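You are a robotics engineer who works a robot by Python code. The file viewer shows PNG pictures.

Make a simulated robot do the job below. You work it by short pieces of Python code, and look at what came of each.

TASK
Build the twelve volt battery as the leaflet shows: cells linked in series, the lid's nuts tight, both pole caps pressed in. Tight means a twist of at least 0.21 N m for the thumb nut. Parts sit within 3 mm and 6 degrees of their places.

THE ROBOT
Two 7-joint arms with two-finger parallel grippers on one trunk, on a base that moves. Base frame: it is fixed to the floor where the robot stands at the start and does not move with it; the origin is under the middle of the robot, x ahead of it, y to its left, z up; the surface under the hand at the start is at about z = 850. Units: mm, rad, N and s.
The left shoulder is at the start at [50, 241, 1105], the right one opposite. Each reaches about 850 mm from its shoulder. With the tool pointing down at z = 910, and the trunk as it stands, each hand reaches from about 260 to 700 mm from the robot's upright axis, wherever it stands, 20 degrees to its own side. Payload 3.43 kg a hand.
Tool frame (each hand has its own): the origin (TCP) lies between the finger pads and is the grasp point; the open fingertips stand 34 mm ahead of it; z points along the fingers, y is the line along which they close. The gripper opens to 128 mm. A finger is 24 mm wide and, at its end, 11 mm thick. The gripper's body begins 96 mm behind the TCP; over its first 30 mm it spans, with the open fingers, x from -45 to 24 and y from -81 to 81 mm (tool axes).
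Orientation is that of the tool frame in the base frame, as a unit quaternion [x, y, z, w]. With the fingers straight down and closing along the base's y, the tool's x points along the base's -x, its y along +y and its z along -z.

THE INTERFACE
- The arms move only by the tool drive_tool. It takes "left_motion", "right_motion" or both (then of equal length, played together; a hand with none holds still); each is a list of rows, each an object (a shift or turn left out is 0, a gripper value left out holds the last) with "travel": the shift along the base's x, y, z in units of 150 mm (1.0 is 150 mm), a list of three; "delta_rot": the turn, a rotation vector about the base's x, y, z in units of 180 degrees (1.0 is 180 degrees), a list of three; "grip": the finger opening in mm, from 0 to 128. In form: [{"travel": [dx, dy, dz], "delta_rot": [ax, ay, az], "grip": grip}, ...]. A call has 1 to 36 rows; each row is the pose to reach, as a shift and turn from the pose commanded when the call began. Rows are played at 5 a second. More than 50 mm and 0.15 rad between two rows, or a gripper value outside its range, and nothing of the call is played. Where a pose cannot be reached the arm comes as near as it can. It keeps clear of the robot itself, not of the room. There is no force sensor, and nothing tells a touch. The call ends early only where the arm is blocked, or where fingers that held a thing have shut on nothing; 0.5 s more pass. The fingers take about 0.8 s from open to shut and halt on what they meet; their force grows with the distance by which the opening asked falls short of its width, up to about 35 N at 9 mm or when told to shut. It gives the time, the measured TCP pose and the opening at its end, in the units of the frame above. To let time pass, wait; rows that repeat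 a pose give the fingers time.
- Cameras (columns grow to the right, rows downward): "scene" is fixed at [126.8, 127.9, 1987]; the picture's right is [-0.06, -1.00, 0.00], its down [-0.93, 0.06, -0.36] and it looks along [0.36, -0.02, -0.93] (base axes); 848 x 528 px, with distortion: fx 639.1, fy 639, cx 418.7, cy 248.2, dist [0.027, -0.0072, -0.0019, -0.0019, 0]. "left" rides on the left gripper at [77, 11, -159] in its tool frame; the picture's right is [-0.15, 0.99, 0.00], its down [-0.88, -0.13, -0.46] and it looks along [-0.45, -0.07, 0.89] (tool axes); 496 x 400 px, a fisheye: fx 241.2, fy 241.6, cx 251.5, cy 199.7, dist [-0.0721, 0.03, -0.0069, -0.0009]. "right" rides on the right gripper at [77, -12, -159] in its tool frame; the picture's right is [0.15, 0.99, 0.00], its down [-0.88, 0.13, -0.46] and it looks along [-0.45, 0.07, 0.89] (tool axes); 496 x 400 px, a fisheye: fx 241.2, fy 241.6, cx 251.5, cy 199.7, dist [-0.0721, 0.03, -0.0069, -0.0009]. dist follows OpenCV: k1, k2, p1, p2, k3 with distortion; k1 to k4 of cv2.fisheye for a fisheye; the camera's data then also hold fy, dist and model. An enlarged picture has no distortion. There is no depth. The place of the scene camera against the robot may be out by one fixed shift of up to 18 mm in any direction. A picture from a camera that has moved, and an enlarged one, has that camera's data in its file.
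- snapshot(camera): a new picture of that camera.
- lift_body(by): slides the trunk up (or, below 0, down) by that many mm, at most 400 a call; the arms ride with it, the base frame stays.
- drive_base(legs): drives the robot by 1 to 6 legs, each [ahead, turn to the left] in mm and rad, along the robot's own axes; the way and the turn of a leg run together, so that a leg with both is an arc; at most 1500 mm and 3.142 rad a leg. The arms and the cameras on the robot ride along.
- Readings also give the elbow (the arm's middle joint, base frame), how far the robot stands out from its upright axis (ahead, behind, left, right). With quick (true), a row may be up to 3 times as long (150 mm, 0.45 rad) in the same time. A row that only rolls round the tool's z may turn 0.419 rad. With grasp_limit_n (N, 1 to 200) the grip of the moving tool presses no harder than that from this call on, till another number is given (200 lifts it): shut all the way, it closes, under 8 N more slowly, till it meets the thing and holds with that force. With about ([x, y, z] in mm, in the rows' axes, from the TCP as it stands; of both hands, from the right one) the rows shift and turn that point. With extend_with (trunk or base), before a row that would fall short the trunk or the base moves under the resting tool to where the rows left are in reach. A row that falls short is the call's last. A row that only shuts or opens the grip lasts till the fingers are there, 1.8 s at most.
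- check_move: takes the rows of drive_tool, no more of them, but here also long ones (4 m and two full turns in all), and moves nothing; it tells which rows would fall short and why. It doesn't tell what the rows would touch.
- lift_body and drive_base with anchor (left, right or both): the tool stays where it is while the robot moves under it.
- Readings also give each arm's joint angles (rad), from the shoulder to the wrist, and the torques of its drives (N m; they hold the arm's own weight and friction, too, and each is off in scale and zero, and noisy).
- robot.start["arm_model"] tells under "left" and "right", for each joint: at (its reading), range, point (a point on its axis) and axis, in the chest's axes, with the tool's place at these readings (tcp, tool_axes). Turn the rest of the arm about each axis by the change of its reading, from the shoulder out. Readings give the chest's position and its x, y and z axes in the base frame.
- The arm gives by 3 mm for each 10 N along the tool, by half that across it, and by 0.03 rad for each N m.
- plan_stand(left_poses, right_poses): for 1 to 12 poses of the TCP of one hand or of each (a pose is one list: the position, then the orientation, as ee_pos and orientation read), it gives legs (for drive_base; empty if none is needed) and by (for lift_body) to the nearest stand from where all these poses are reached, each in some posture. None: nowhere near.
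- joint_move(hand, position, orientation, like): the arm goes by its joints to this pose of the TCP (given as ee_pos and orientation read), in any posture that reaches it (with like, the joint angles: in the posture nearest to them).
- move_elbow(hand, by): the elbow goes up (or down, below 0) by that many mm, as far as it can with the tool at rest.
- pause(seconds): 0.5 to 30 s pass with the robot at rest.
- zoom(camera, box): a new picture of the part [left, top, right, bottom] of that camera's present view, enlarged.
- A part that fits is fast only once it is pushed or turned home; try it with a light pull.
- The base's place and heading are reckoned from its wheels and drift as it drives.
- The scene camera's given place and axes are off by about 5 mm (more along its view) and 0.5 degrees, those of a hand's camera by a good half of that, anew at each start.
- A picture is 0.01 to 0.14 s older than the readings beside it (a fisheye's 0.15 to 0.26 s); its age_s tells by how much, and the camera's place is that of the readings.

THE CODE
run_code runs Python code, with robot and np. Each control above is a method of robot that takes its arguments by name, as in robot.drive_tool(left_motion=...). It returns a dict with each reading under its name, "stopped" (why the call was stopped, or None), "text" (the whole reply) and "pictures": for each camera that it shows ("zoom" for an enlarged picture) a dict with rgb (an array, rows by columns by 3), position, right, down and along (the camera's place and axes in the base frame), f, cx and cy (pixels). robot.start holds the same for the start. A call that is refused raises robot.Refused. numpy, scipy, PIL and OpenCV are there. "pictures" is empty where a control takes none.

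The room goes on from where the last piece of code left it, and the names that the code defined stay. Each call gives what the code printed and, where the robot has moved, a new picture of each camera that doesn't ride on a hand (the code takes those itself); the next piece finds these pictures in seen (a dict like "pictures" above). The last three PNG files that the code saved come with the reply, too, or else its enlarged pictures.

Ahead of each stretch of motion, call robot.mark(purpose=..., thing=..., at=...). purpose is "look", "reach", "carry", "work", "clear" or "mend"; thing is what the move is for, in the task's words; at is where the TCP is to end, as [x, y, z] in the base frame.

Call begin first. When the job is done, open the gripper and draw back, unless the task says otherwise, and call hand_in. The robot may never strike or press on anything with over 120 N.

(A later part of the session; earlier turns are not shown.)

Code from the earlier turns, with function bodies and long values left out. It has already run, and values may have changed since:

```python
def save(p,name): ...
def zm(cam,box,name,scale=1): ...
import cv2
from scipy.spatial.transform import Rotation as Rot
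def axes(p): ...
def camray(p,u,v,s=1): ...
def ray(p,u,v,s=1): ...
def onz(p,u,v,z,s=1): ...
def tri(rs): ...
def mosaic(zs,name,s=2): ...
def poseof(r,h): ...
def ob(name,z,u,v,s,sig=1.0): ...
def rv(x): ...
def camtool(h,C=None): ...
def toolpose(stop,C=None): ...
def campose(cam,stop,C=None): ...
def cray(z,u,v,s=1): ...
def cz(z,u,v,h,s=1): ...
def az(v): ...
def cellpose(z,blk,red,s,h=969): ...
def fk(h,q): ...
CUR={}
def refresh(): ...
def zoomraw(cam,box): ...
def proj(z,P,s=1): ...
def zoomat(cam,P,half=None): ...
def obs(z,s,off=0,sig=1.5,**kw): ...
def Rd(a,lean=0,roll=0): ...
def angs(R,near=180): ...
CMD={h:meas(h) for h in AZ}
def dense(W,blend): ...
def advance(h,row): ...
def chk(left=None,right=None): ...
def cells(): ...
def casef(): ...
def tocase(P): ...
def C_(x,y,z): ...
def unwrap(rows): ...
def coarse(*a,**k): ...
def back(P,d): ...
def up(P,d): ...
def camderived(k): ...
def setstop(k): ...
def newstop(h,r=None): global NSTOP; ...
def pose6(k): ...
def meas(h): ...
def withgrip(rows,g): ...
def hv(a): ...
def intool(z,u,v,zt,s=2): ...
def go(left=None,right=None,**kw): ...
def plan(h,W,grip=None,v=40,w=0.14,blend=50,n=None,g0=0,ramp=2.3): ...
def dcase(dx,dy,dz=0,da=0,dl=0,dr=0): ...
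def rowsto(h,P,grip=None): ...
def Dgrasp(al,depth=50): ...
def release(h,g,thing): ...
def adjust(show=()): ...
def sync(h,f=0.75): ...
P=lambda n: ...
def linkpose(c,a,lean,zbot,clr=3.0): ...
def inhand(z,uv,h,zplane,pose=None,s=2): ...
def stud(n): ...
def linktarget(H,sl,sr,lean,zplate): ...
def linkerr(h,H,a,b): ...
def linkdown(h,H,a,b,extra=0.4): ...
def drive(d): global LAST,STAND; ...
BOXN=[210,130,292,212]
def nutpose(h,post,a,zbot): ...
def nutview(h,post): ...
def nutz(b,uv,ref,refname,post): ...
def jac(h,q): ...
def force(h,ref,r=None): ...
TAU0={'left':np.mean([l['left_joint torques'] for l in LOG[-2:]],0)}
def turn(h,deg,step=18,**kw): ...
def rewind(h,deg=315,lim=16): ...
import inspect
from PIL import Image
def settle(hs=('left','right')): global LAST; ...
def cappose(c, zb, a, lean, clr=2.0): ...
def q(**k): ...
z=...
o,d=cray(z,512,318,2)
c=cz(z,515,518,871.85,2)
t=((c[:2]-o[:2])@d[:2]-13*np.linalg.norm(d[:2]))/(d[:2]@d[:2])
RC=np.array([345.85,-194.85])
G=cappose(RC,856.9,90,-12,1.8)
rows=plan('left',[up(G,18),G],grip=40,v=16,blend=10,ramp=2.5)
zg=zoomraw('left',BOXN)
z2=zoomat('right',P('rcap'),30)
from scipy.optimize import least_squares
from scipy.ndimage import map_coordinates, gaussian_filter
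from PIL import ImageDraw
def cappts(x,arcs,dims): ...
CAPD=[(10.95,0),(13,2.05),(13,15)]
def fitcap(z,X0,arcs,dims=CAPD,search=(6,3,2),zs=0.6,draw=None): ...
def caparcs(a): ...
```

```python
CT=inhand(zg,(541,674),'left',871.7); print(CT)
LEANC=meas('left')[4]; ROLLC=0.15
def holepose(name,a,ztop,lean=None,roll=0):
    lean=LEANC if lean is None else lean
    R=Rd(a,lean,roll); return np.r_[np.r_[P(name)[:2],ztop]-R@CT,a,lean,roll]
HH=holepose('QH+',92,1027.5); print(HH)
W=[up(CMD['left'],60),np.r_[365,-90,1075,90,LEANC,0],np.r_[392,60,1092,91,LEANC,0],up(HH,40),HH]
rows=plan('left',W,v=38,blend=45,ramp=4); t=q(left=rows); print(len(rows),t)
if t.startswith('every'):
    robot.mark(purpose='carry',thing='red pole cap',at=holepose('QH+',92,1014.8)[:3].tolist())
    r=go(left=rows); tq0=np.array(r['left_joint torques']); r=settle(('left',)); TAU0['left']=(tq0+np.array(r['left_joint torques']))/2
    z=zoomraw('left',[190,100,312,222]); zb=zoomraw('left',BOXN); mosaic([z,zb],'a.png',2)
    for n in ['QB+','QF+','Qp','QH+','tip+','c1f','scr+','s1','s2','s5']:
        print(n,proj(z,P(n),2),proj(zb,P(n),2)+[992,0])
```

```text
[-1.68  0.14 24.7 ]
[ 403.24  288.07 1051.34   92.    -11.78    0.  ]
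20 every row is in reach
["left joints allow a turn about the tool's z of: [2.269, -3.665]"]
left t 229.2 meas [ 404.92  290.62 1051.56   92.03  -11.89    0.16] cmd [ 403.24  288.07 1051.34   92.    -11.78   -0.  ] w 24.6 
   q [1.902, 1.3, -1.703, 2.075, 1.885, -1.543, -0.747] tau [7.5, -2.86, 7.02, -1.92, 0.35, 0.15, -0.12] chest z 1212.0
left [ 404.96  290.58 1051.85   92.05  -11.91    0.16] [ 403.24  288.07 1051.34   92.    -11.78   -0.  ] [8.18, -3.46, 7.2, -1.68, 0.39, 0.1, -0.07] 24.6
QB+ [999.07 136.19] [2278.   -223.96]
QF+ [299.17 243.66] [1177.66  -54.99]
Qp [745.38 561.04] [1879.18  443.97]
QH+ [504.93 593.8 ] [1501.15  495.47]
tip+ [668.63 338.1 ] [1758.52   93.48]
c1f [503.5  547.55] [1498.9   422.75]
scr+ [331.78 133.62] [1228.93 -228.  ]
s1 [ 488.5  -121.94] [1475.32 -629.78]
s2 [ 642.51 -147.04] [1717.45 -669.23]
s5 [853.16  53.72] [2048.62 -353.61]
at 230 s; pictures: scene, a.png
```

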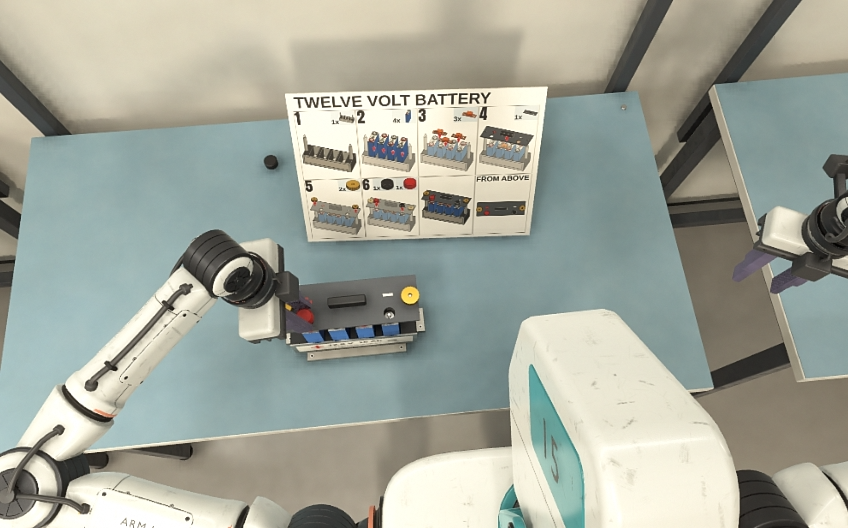

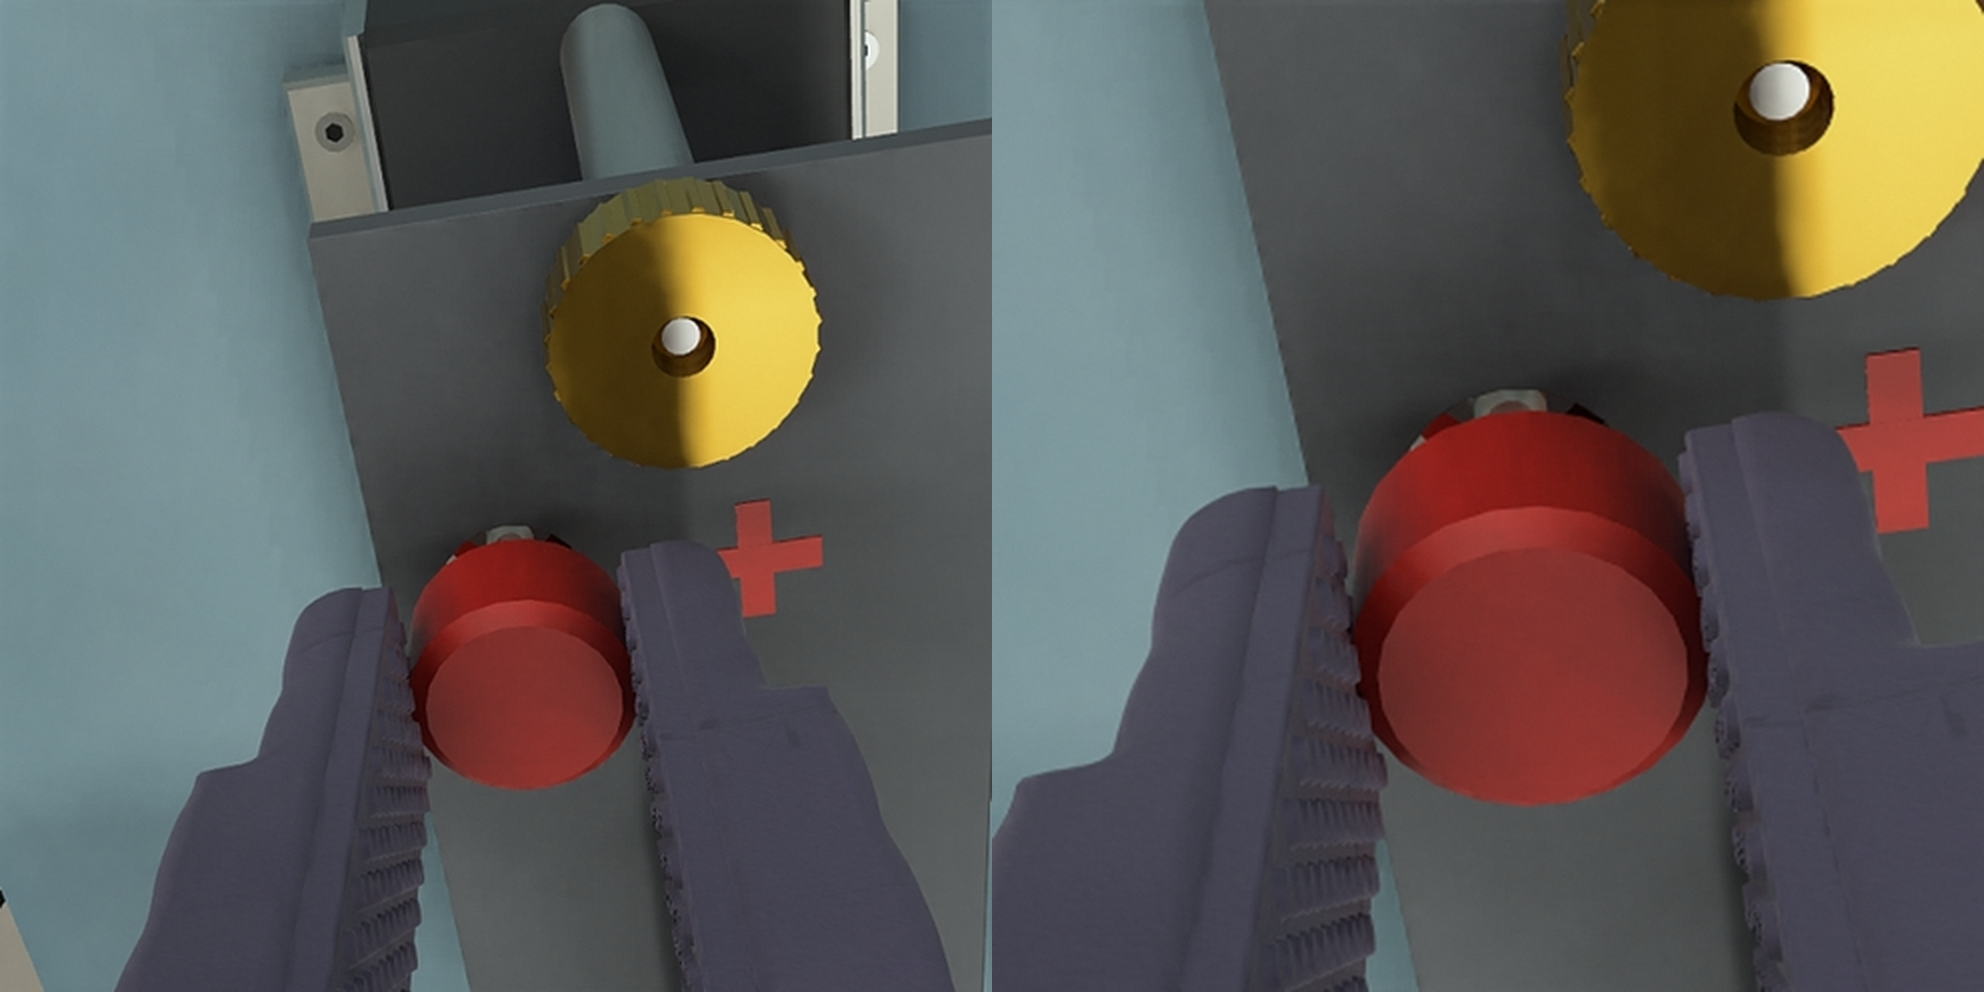

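```python
obs(z,2,0,1.5,scr_p=(335,132),tip_p=(680.5,336),QF_p=(309,239),Qp=(755.5,558))
obs(zb,2,992,2.0,tip_p=(1779,90),Qp=(1897,441))
adjust(['tip+','QF+','Qp','QH+'])
print(meas('left'),CMD['left'])
for n in ['QF+','Qp','QH+','tip+','scr+']: print(n,proj(z,P(n),2),proj(zb,P(n),2)+[992,0])
p,R=toolpose(CUR['left']); ct=p+R@CT; print('cap top',ct,'hole',P('QH+'))
I=Image.fromarray(zb['rgb']).resize((1984,1984),Image.LANCZOS); D=ImageDraw.Draw(I)
for rr_,col in ((10.0,(0,255,0)),):
    for t in range(0,360,8):
        u,v=proj(zb,P('QH+')+rr_*hv(t),4); D.ellipse([u-2,v-2,u+2,v+2],fill=col)
I=I.crop((650,650,1450,1150)); I=Image.fromarray(np.clip((np.array(I)/255.)**0.6*255,0,255).astype('uint8')); I.save('b.png')
s=zoomraw('scene',[278,296,342,336]); Image.fromarray(s['rgb']).save('c.png'); print(proj(s,ct,1),proj(s,P('QH+'),1))
```

```text
cost 149.01687167032924 1111 554
camscene [13.49  3.23 -5.45 -2.4   8.32  4.39] +- [0.83 0.86 0.85 0.79 0.73 0.53]
camleft [-0.65 -2.08  2.55  2.32 -0.79  7.58] +- [0.3  0.27 0.57 0.98 0.82 0.74]
camright [-0.62  0.57  3.49 -1.68  0.02  0.17] +- [0.28 0.26 0.57 0.89 0.83 0.78]
stopleft176 [-0.76 -0.27 -0.38 -0.1  -0.89  0.15] +- [0.49 0.49 0.59 1.31 1.36 1.44]
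PQF+ [386.49 328.39 999.62] +- [0.28 0.27 0.61]
PQH+ [403.62 281.4  999.64] +- [0.28 0.28 0.62]
PQp [ 433.59  282.41 1000.06] +- [0.25 0.26 0.61]
Ptip+ [ 424.82  317.84 1011.98] +- [0.23 0.23 0.54]
big cF+ scene None [ 0.07 -3.16]
big cF+ left left3 [-0.96 -2.61]
big tip- right right28 [-2.93  0.4 ]
big sh- right right28 [-2.92  1.22]
[ 403.79  290.24 1051.29   92.09  -11.92    0.1 ] [ 403.24  288.07 1051.34   92.    -11.78   -0.  ]
QF+ [309.22 239.35] [1193.47  -61.77]
Qp [755.95 558.73] [1895.79  440.33]
QH+ [514.28 591.83] [1515.85  492.37]
tip+ [680.84 335.81] [1777.71   89.88]
scr+ [336.35 131.77] [1236.13 -230.9 ]
cap top [ 404.14  283.5  1027.47] hole [403.62 281.4  999.64]
[334.16 265.92] [389.7  328.89]
at 230 s; pictures: b.png, c.png
```

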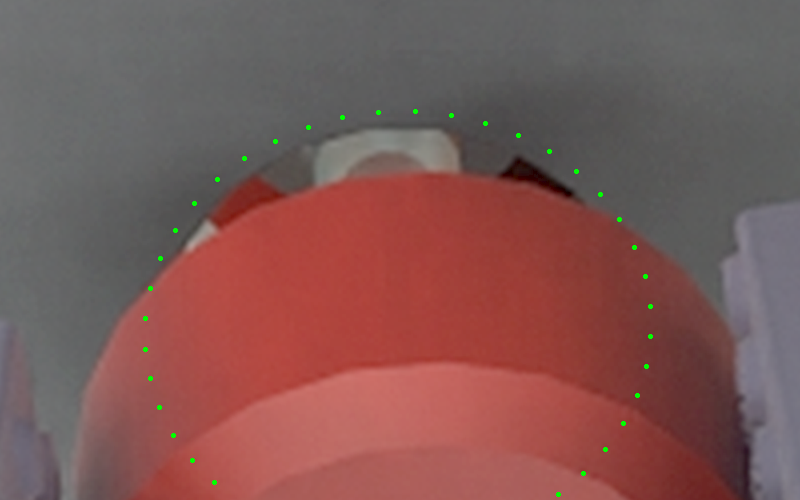

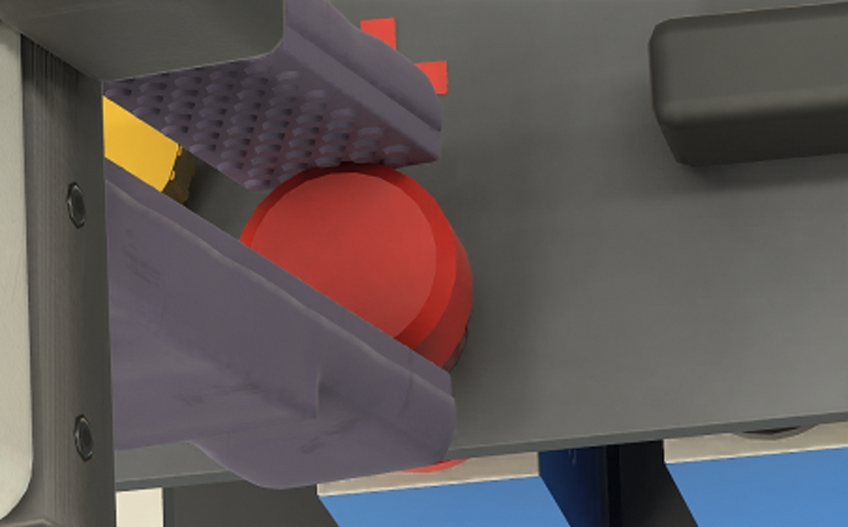

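```python
CT=intool(zb,541,674,CT[2]); print(CT)
p,R=toolpose(CUR['left']); ct=p+R@CT; print(ct)
print(proj(s,P('Qp'),1),proj(s,ct,1))
I=Image.fromarray(s['rgb']).resize((1696,1056),Image.LANCZOS); D=ImageDraw.Draw(I)
for r_,h_ in CAPD:
    for t in range(0,360,10):
        u,v=proj(s,ct+r_*hv(t)-[0,0,h_],2); D.ellipse([u-2,v-2,u+2,v+2],fill=(0,255,0))
for dx,dy in [(7.5,2),(7.5,-2),(2,-7.5),(-2,-7.5),(2,-2)]:
    u,v=proj(s,P('Qp')+dx*hv(1.5)+dy*hv(91.5),2); D.ellipse([u-3,v-3,u+3,v+3],fill=(0,255,255))
I.save('c.png')
```

```text
[-1.7   0.04 24.7 ]
[ 404.04  283.48 1027.47]
[378.22  86.98] [334.32 266.73]
at 230 s; pictures: c.png
```

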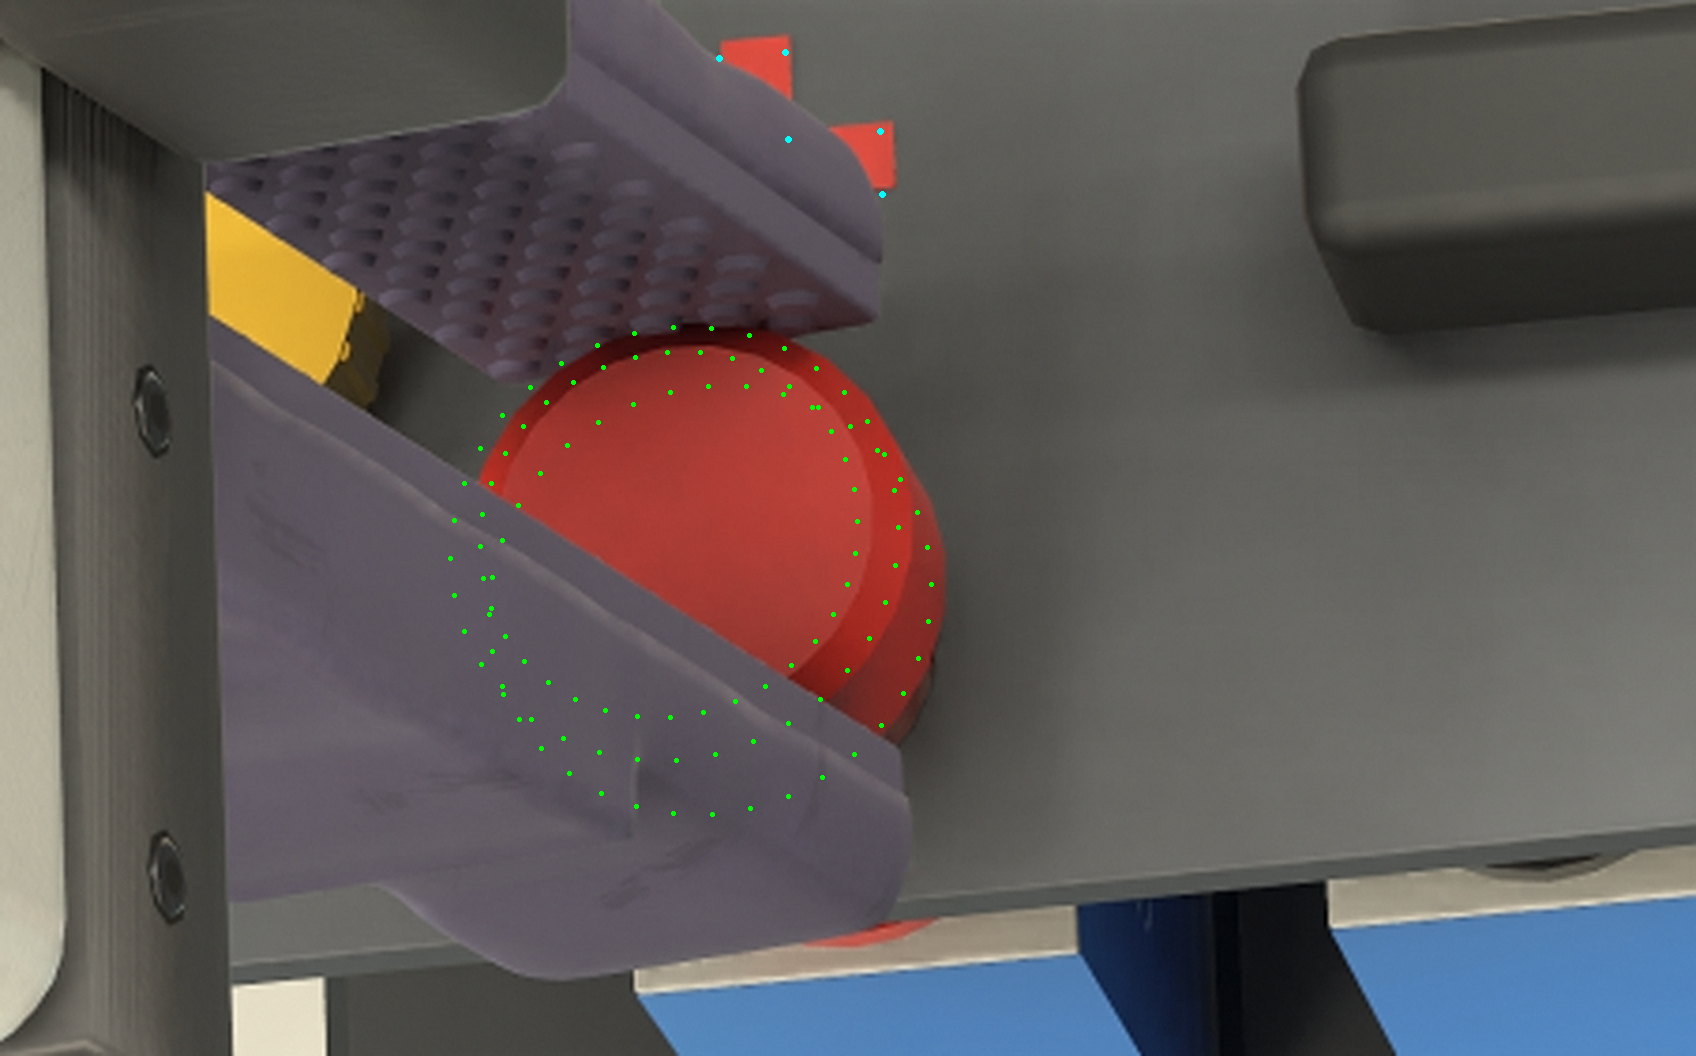

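```python
CT=intool(zb,541,674,25.35); print(CT,p+R@CT)
sync('left',0.85)
W=[holepose('QH+',92,zt) for zt in (1026,1024,1021.5,1019,1016.5,1014,1011.5,1009.5,1009)]
robot.mark(purpose='work',thing='red pole cap',at=holepose('QH+',92,1014.7)[:3].tolist())
r=go(left=rowsto('left',W)); print(force('left',TAU0['left']))
p,R=toolpose(CUR['left']); print('cap top',p+R@CT)
zb2=zoomraw('left',BOXN); mosaic([zb,zb2],'a.png',2)
def capscene(name,box,ztop=1014.7,fn='c.png'):
    s=zoomraw('scene',box); I=Image.fromarray(s['rgb']).resize((1696,1056),Image.LANCZOS); D=ImageDraw.Draw(I)
    for r_,h_ in CAPD:
        for t in range(0,360,15):
            u,v=proj(s,np.r_[P(name)[:2],ztop]+r_*hv(t)-[0,0,h_],2)+[3,-8]; D.ellipse([u-2,v-2,u+2,v+2],fill=(0,255,0))
    I.save(fn); return s
s=capscene('QH+',[278,296,342,336])
print(proj(zb2,P('tip+'),2)+[992,0],proj(zb2,P('Qp'),2)+[992,0])
```

```text
[-1.97  0.01 25.35] [ 404.02  283.08 1026.89]
sync left [ 0.55  2.17 -0.05  0.09 -0.14  0.1 ]
["left joints allow a turn about the tool's z of: [2.269, -3.665]"]
left t 231.5 meas [ 403.06  287.98 1039.7    92.13  -11.95    0.12] cmd [ 403.37  288.5  1033.41   92.    -11.78   -0.  ] w 24.6 
   q [1.874, 1.302, -1.71, 2.086, 1.861, -1.515, -0.747] tau [3.74, -4.34, 4.23, -0.15, 0.25, 0.6, -0.04] chest z 1211.2
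(array([-1.53,  4.13, 12.57]), np.float64(0.055))
cap top [ 403.28  280.8  1015.31]
[1808.16  130.87] [1927.38  492.89]
at 232 s; pictures: scene, a.png, c.png
```

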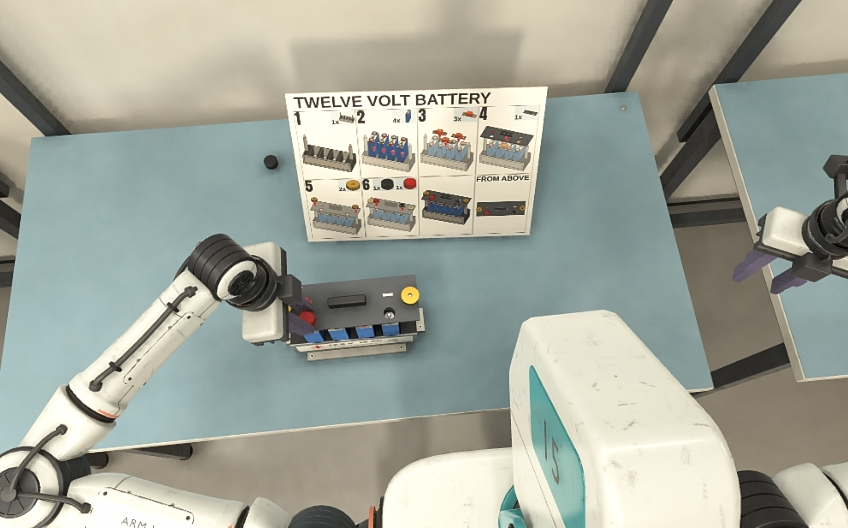

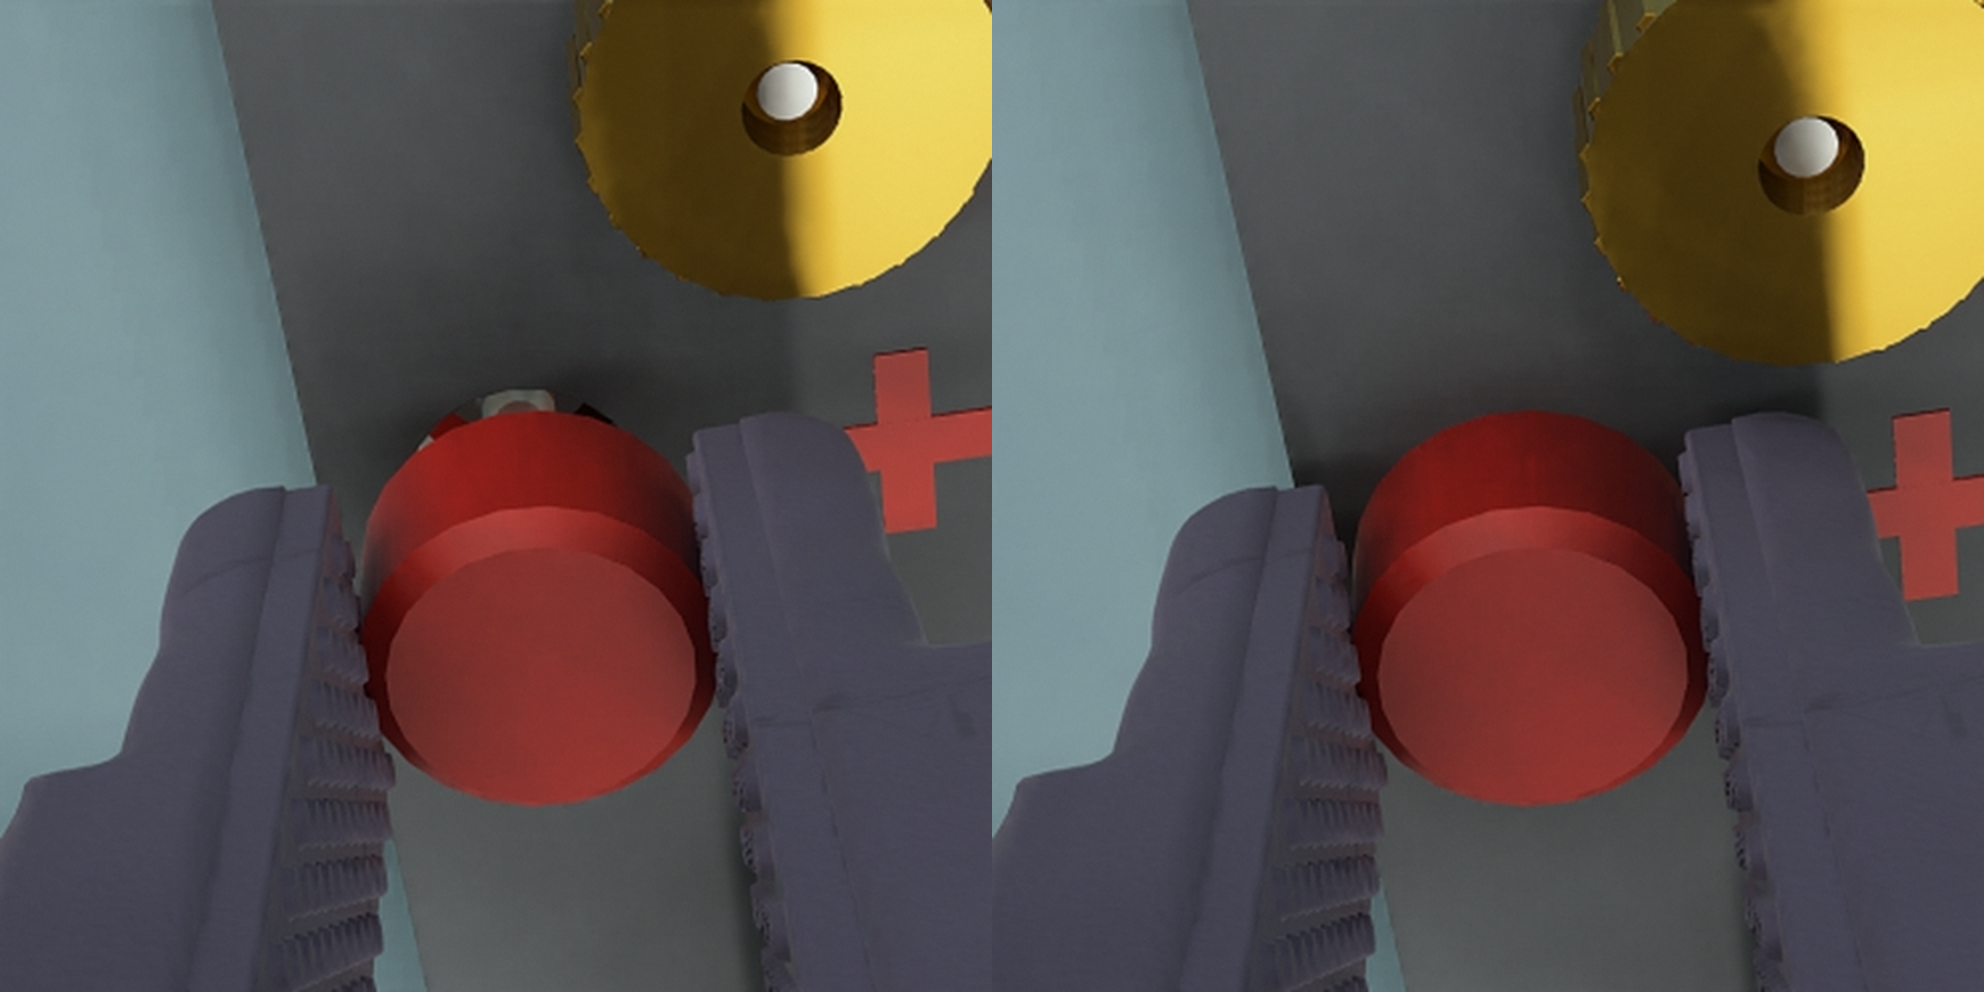

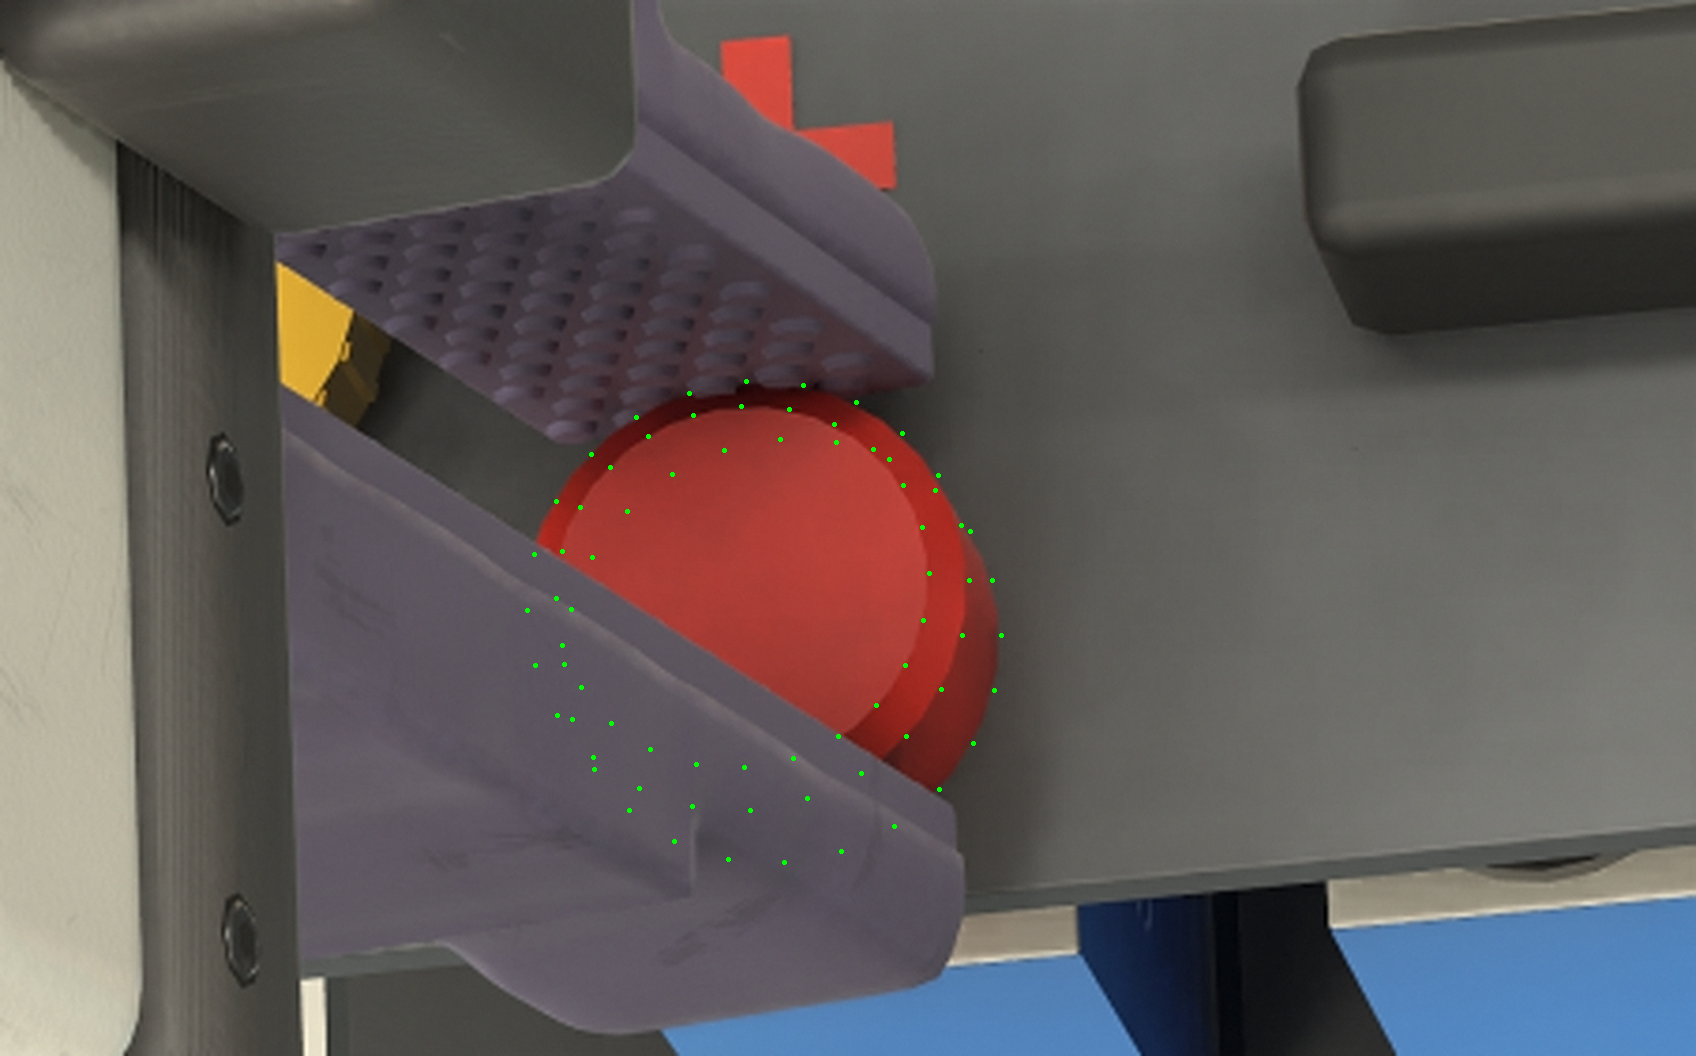

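```python
r=go(left=rowsto('left',[holepose('QH+',92,zt) for zt in (1007,1005,1004.7)])); print(force('left',TAU0['left']))
p,R=toolpose(CUR['left']); print('cap top',p+R@CT)
zb3=zoomraw('left',BOXN); mosaic([zb2,zb3],'a.png',2)
```

```text
["left joints allow a turn about the tool's z of: [2.269, -3.665]"]
left t 232.4 meas [ 403.31  287.78 1039.48   92.14  -11.65   -0.17] cmd [ 403.37  288.5  1029.11   92.    -11.78    0.  ] w 24.6 
   q [1.873, 1.302, -1.709, 2.091, 1.854, -1.513, -0.742] tau [2.3, -4.24, 1.48, 0.2, -0.06, 0.5, -0.1] chest z 1211.2
(array([-2.26,  4.46, 20.69]), np.float64(-0.0050000000000000044))
cap top [ 403.66  280.74 1015.05]
at 232 s; pictures: scene, a.png
```

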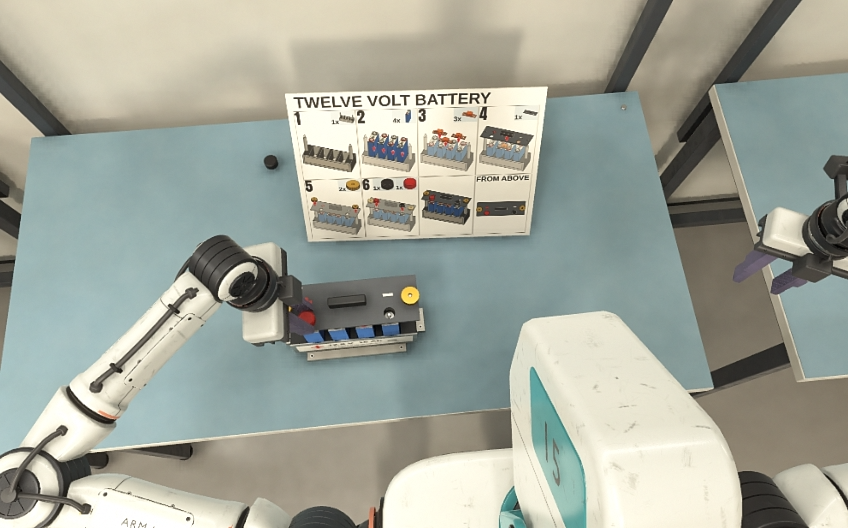

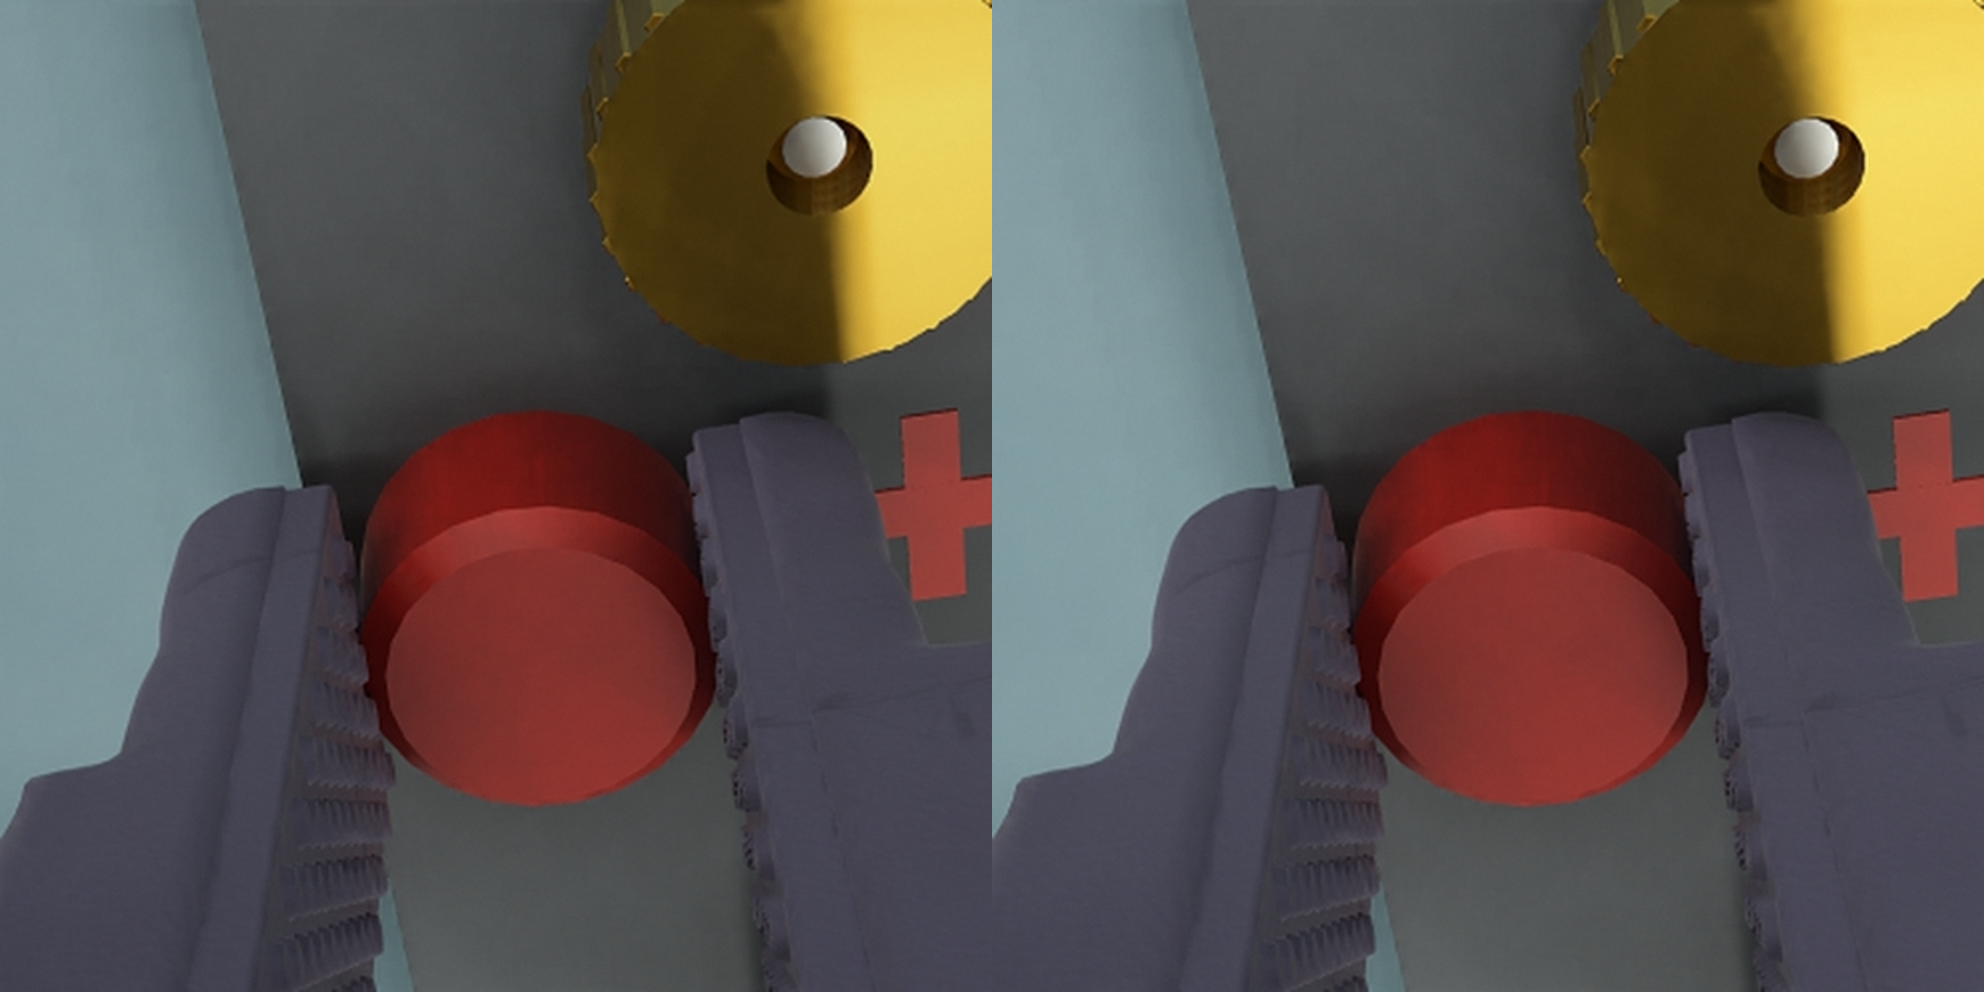

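```python
r=go(left=rowsto('left',[holepose('QH+',92,zt) for zt in (1009,1013,1015.5,1016.7,1017)])); print(force('left',TAU0['left']))
p,R=toolpose(CUR['left']); print('cap top',p+R@CT)
zb4=zoomraw('left',BOXN); mosaic([zb3,zb4],'a.png',2)
def shift(a,b,box):
    x0,y0,x1,y1=box; A=a['rgb'][y0:y1,x0:x1].astype('f').mean(2); B=b['rgb'][y0:y1,x0:x1].astype('f').mean(2)
    w=np.eye(2,3,dtype='f'); _,w=cv2.findTransformECC(A,B,w,cv2.MOTION_TRANSLATION); return w[:,2]*2
print(shift(zb2,zb3,(290,20,490,310)),shift(zb3,zb4,(290,20,490,310)))
```

```text
["left joints allow a turn about the tool's z of: [2.269, -3.665]"]
left t 233.6 meas [ 403.1   287.84 1039.78   92.16  -11.45    0.11] cmd [ 403.37  288.5  1041.41   92.    -11.78    0.  ] w 24.6 
   q [1.873, 1.3, -1.703, 2.094, 1.855, -1.52, -0.735] tau [9.38, -3.92, 9.04, -0.61, 1.4, -0.1, -0.06] chest z 1212.3
(array([ 4.02,  1.15, -7.64]), np.float64(0.035))
cap top [ 403.32  280.88 1015.33]
[0.22 1.14] [-0.23 -1.92]
at 234 s; pictures: scene, a.png
```

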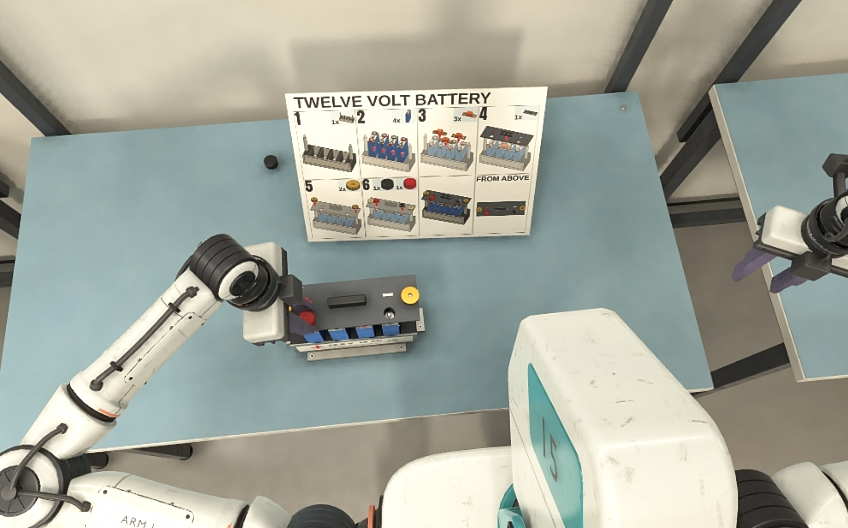

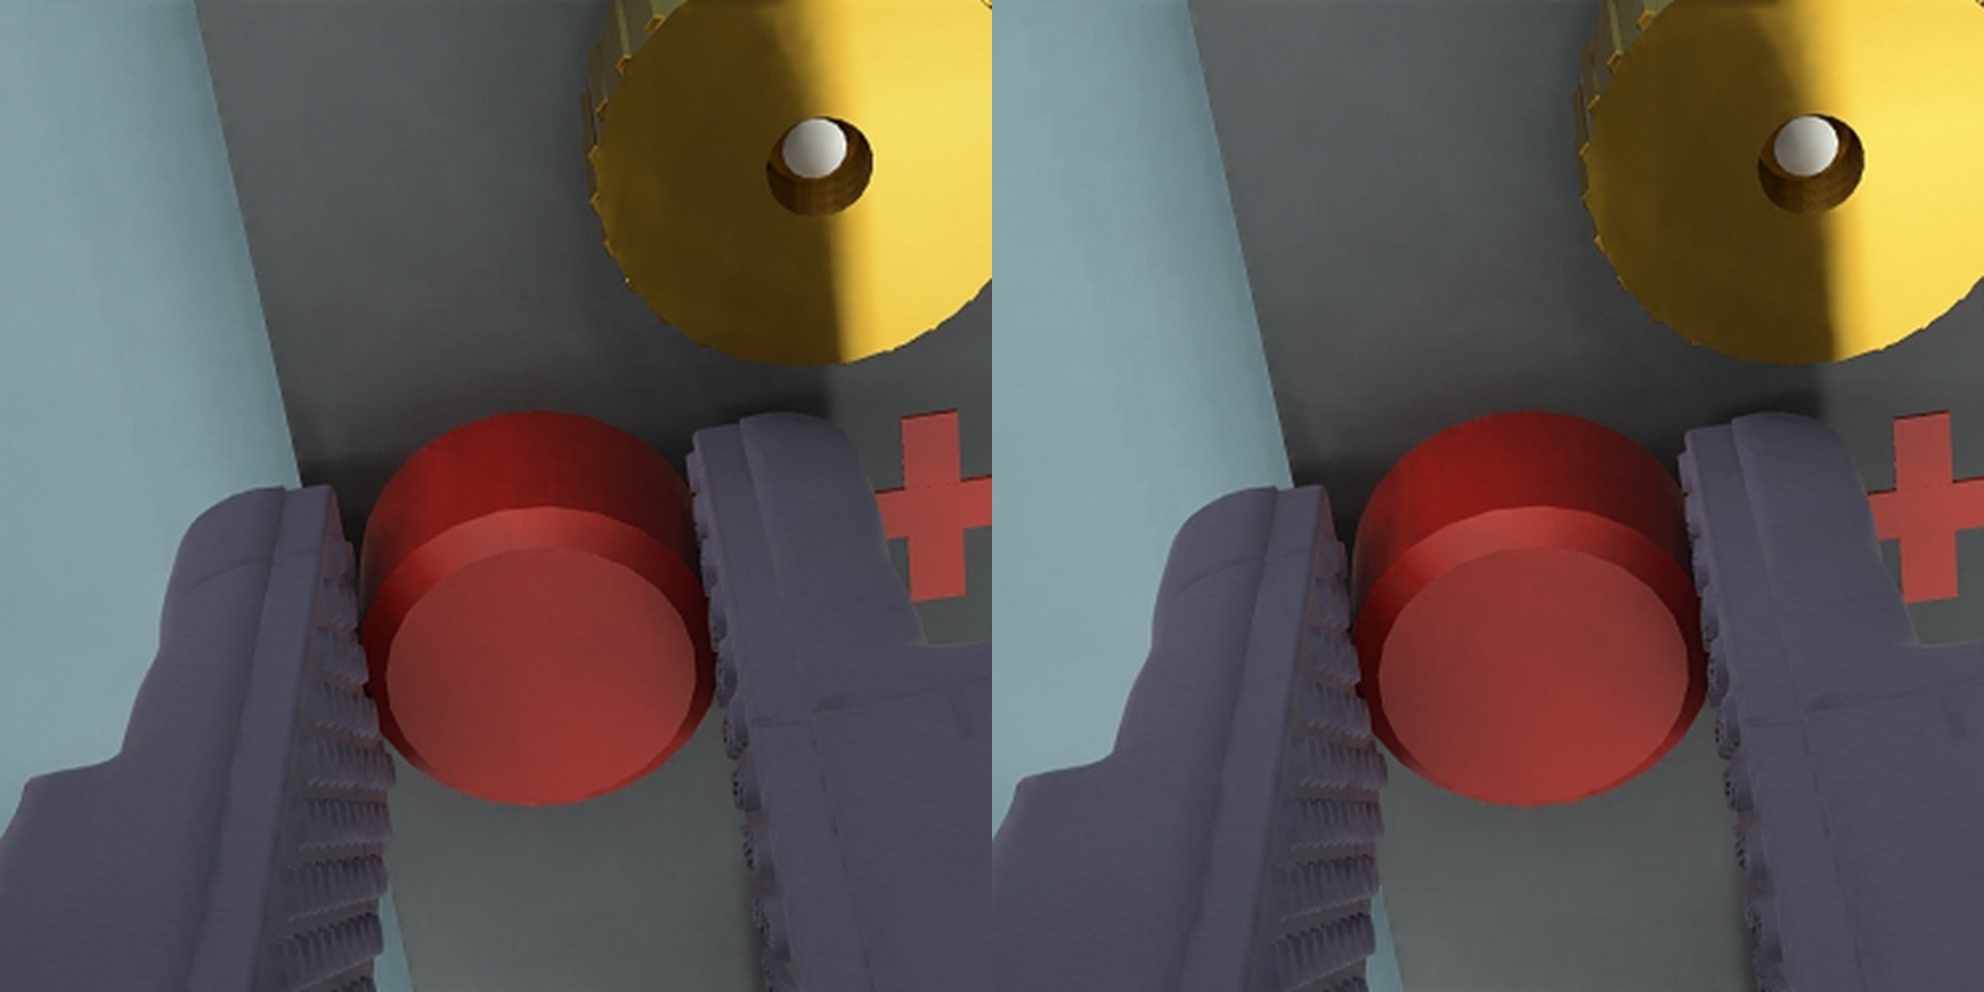

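```python
s=zoomraw('scene',[230,80,390,250]); I=Image.fromarray(s['rgb']); print(I.size); I=I.resize((I.size[0]*2,I.size[1]*2),Image.LANCZOS); I.save('b.png')
print(P('bcap'),proj(s,P('bcap'),2))
sc=seen['scene']; sc['cam']='scene'; sc['stop']=None
print(cz(sc,307,242,851),cz(sc,528,235,851))
def cappose(c,zb,a,lean,clr=2.0,zx=9.0):
    R=Rd(a,lean); l=np.radians(abs(lean)); ztip=zb+clr+12*np.sin(l)
    tz=R[:,2]; X=np.r_[c[:2],zb+zx]; tip=X+tz*((ztip-X[2])/tz[2]); return np.r_[tip-34*tz,a,lean,0]
for a,l in [(170,-24),(170,-27),(160,-26),(160,-28),(160,-30),(160,-33),(150,-30),(150,-33),(150,-36)]:
    G=cappose(P('bcap'),856.9,a,l,1.5,12)
    print(a,l,G[:3],q(left=coarse('left',[up(CMD['left'],50),back(G,120),back(G,50),G]))[:330])
```

```text
(848, 527)
[766.85 370.13 871.64] [600.52 494.72]
[597.49 303.45 851.  ] [ 582.73 -117.1   851.  ]
170 -24 [755.7  372.09 894.34] every row is in reach
170 -27 [754.19 372.36 894.14] every row is in reach
160 -26 [755.25 374.35 894.22] every row is in reach
160 -28 [754.29 374.7  894.05] every row is in reach
160 -30 [753.32 375.05 893.84] every row is in reach
160 -33 [751.87 375.58 893.45] every row is in reach
150 -30 [754.38 377.33 893.84] every row is in reach
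150 -33 [753.05 378.1  893.45] every row is in reach
150 -36 [751.71 378.87 892.96] every row is in reach
at 234 s; pictures: scene, b.png
```

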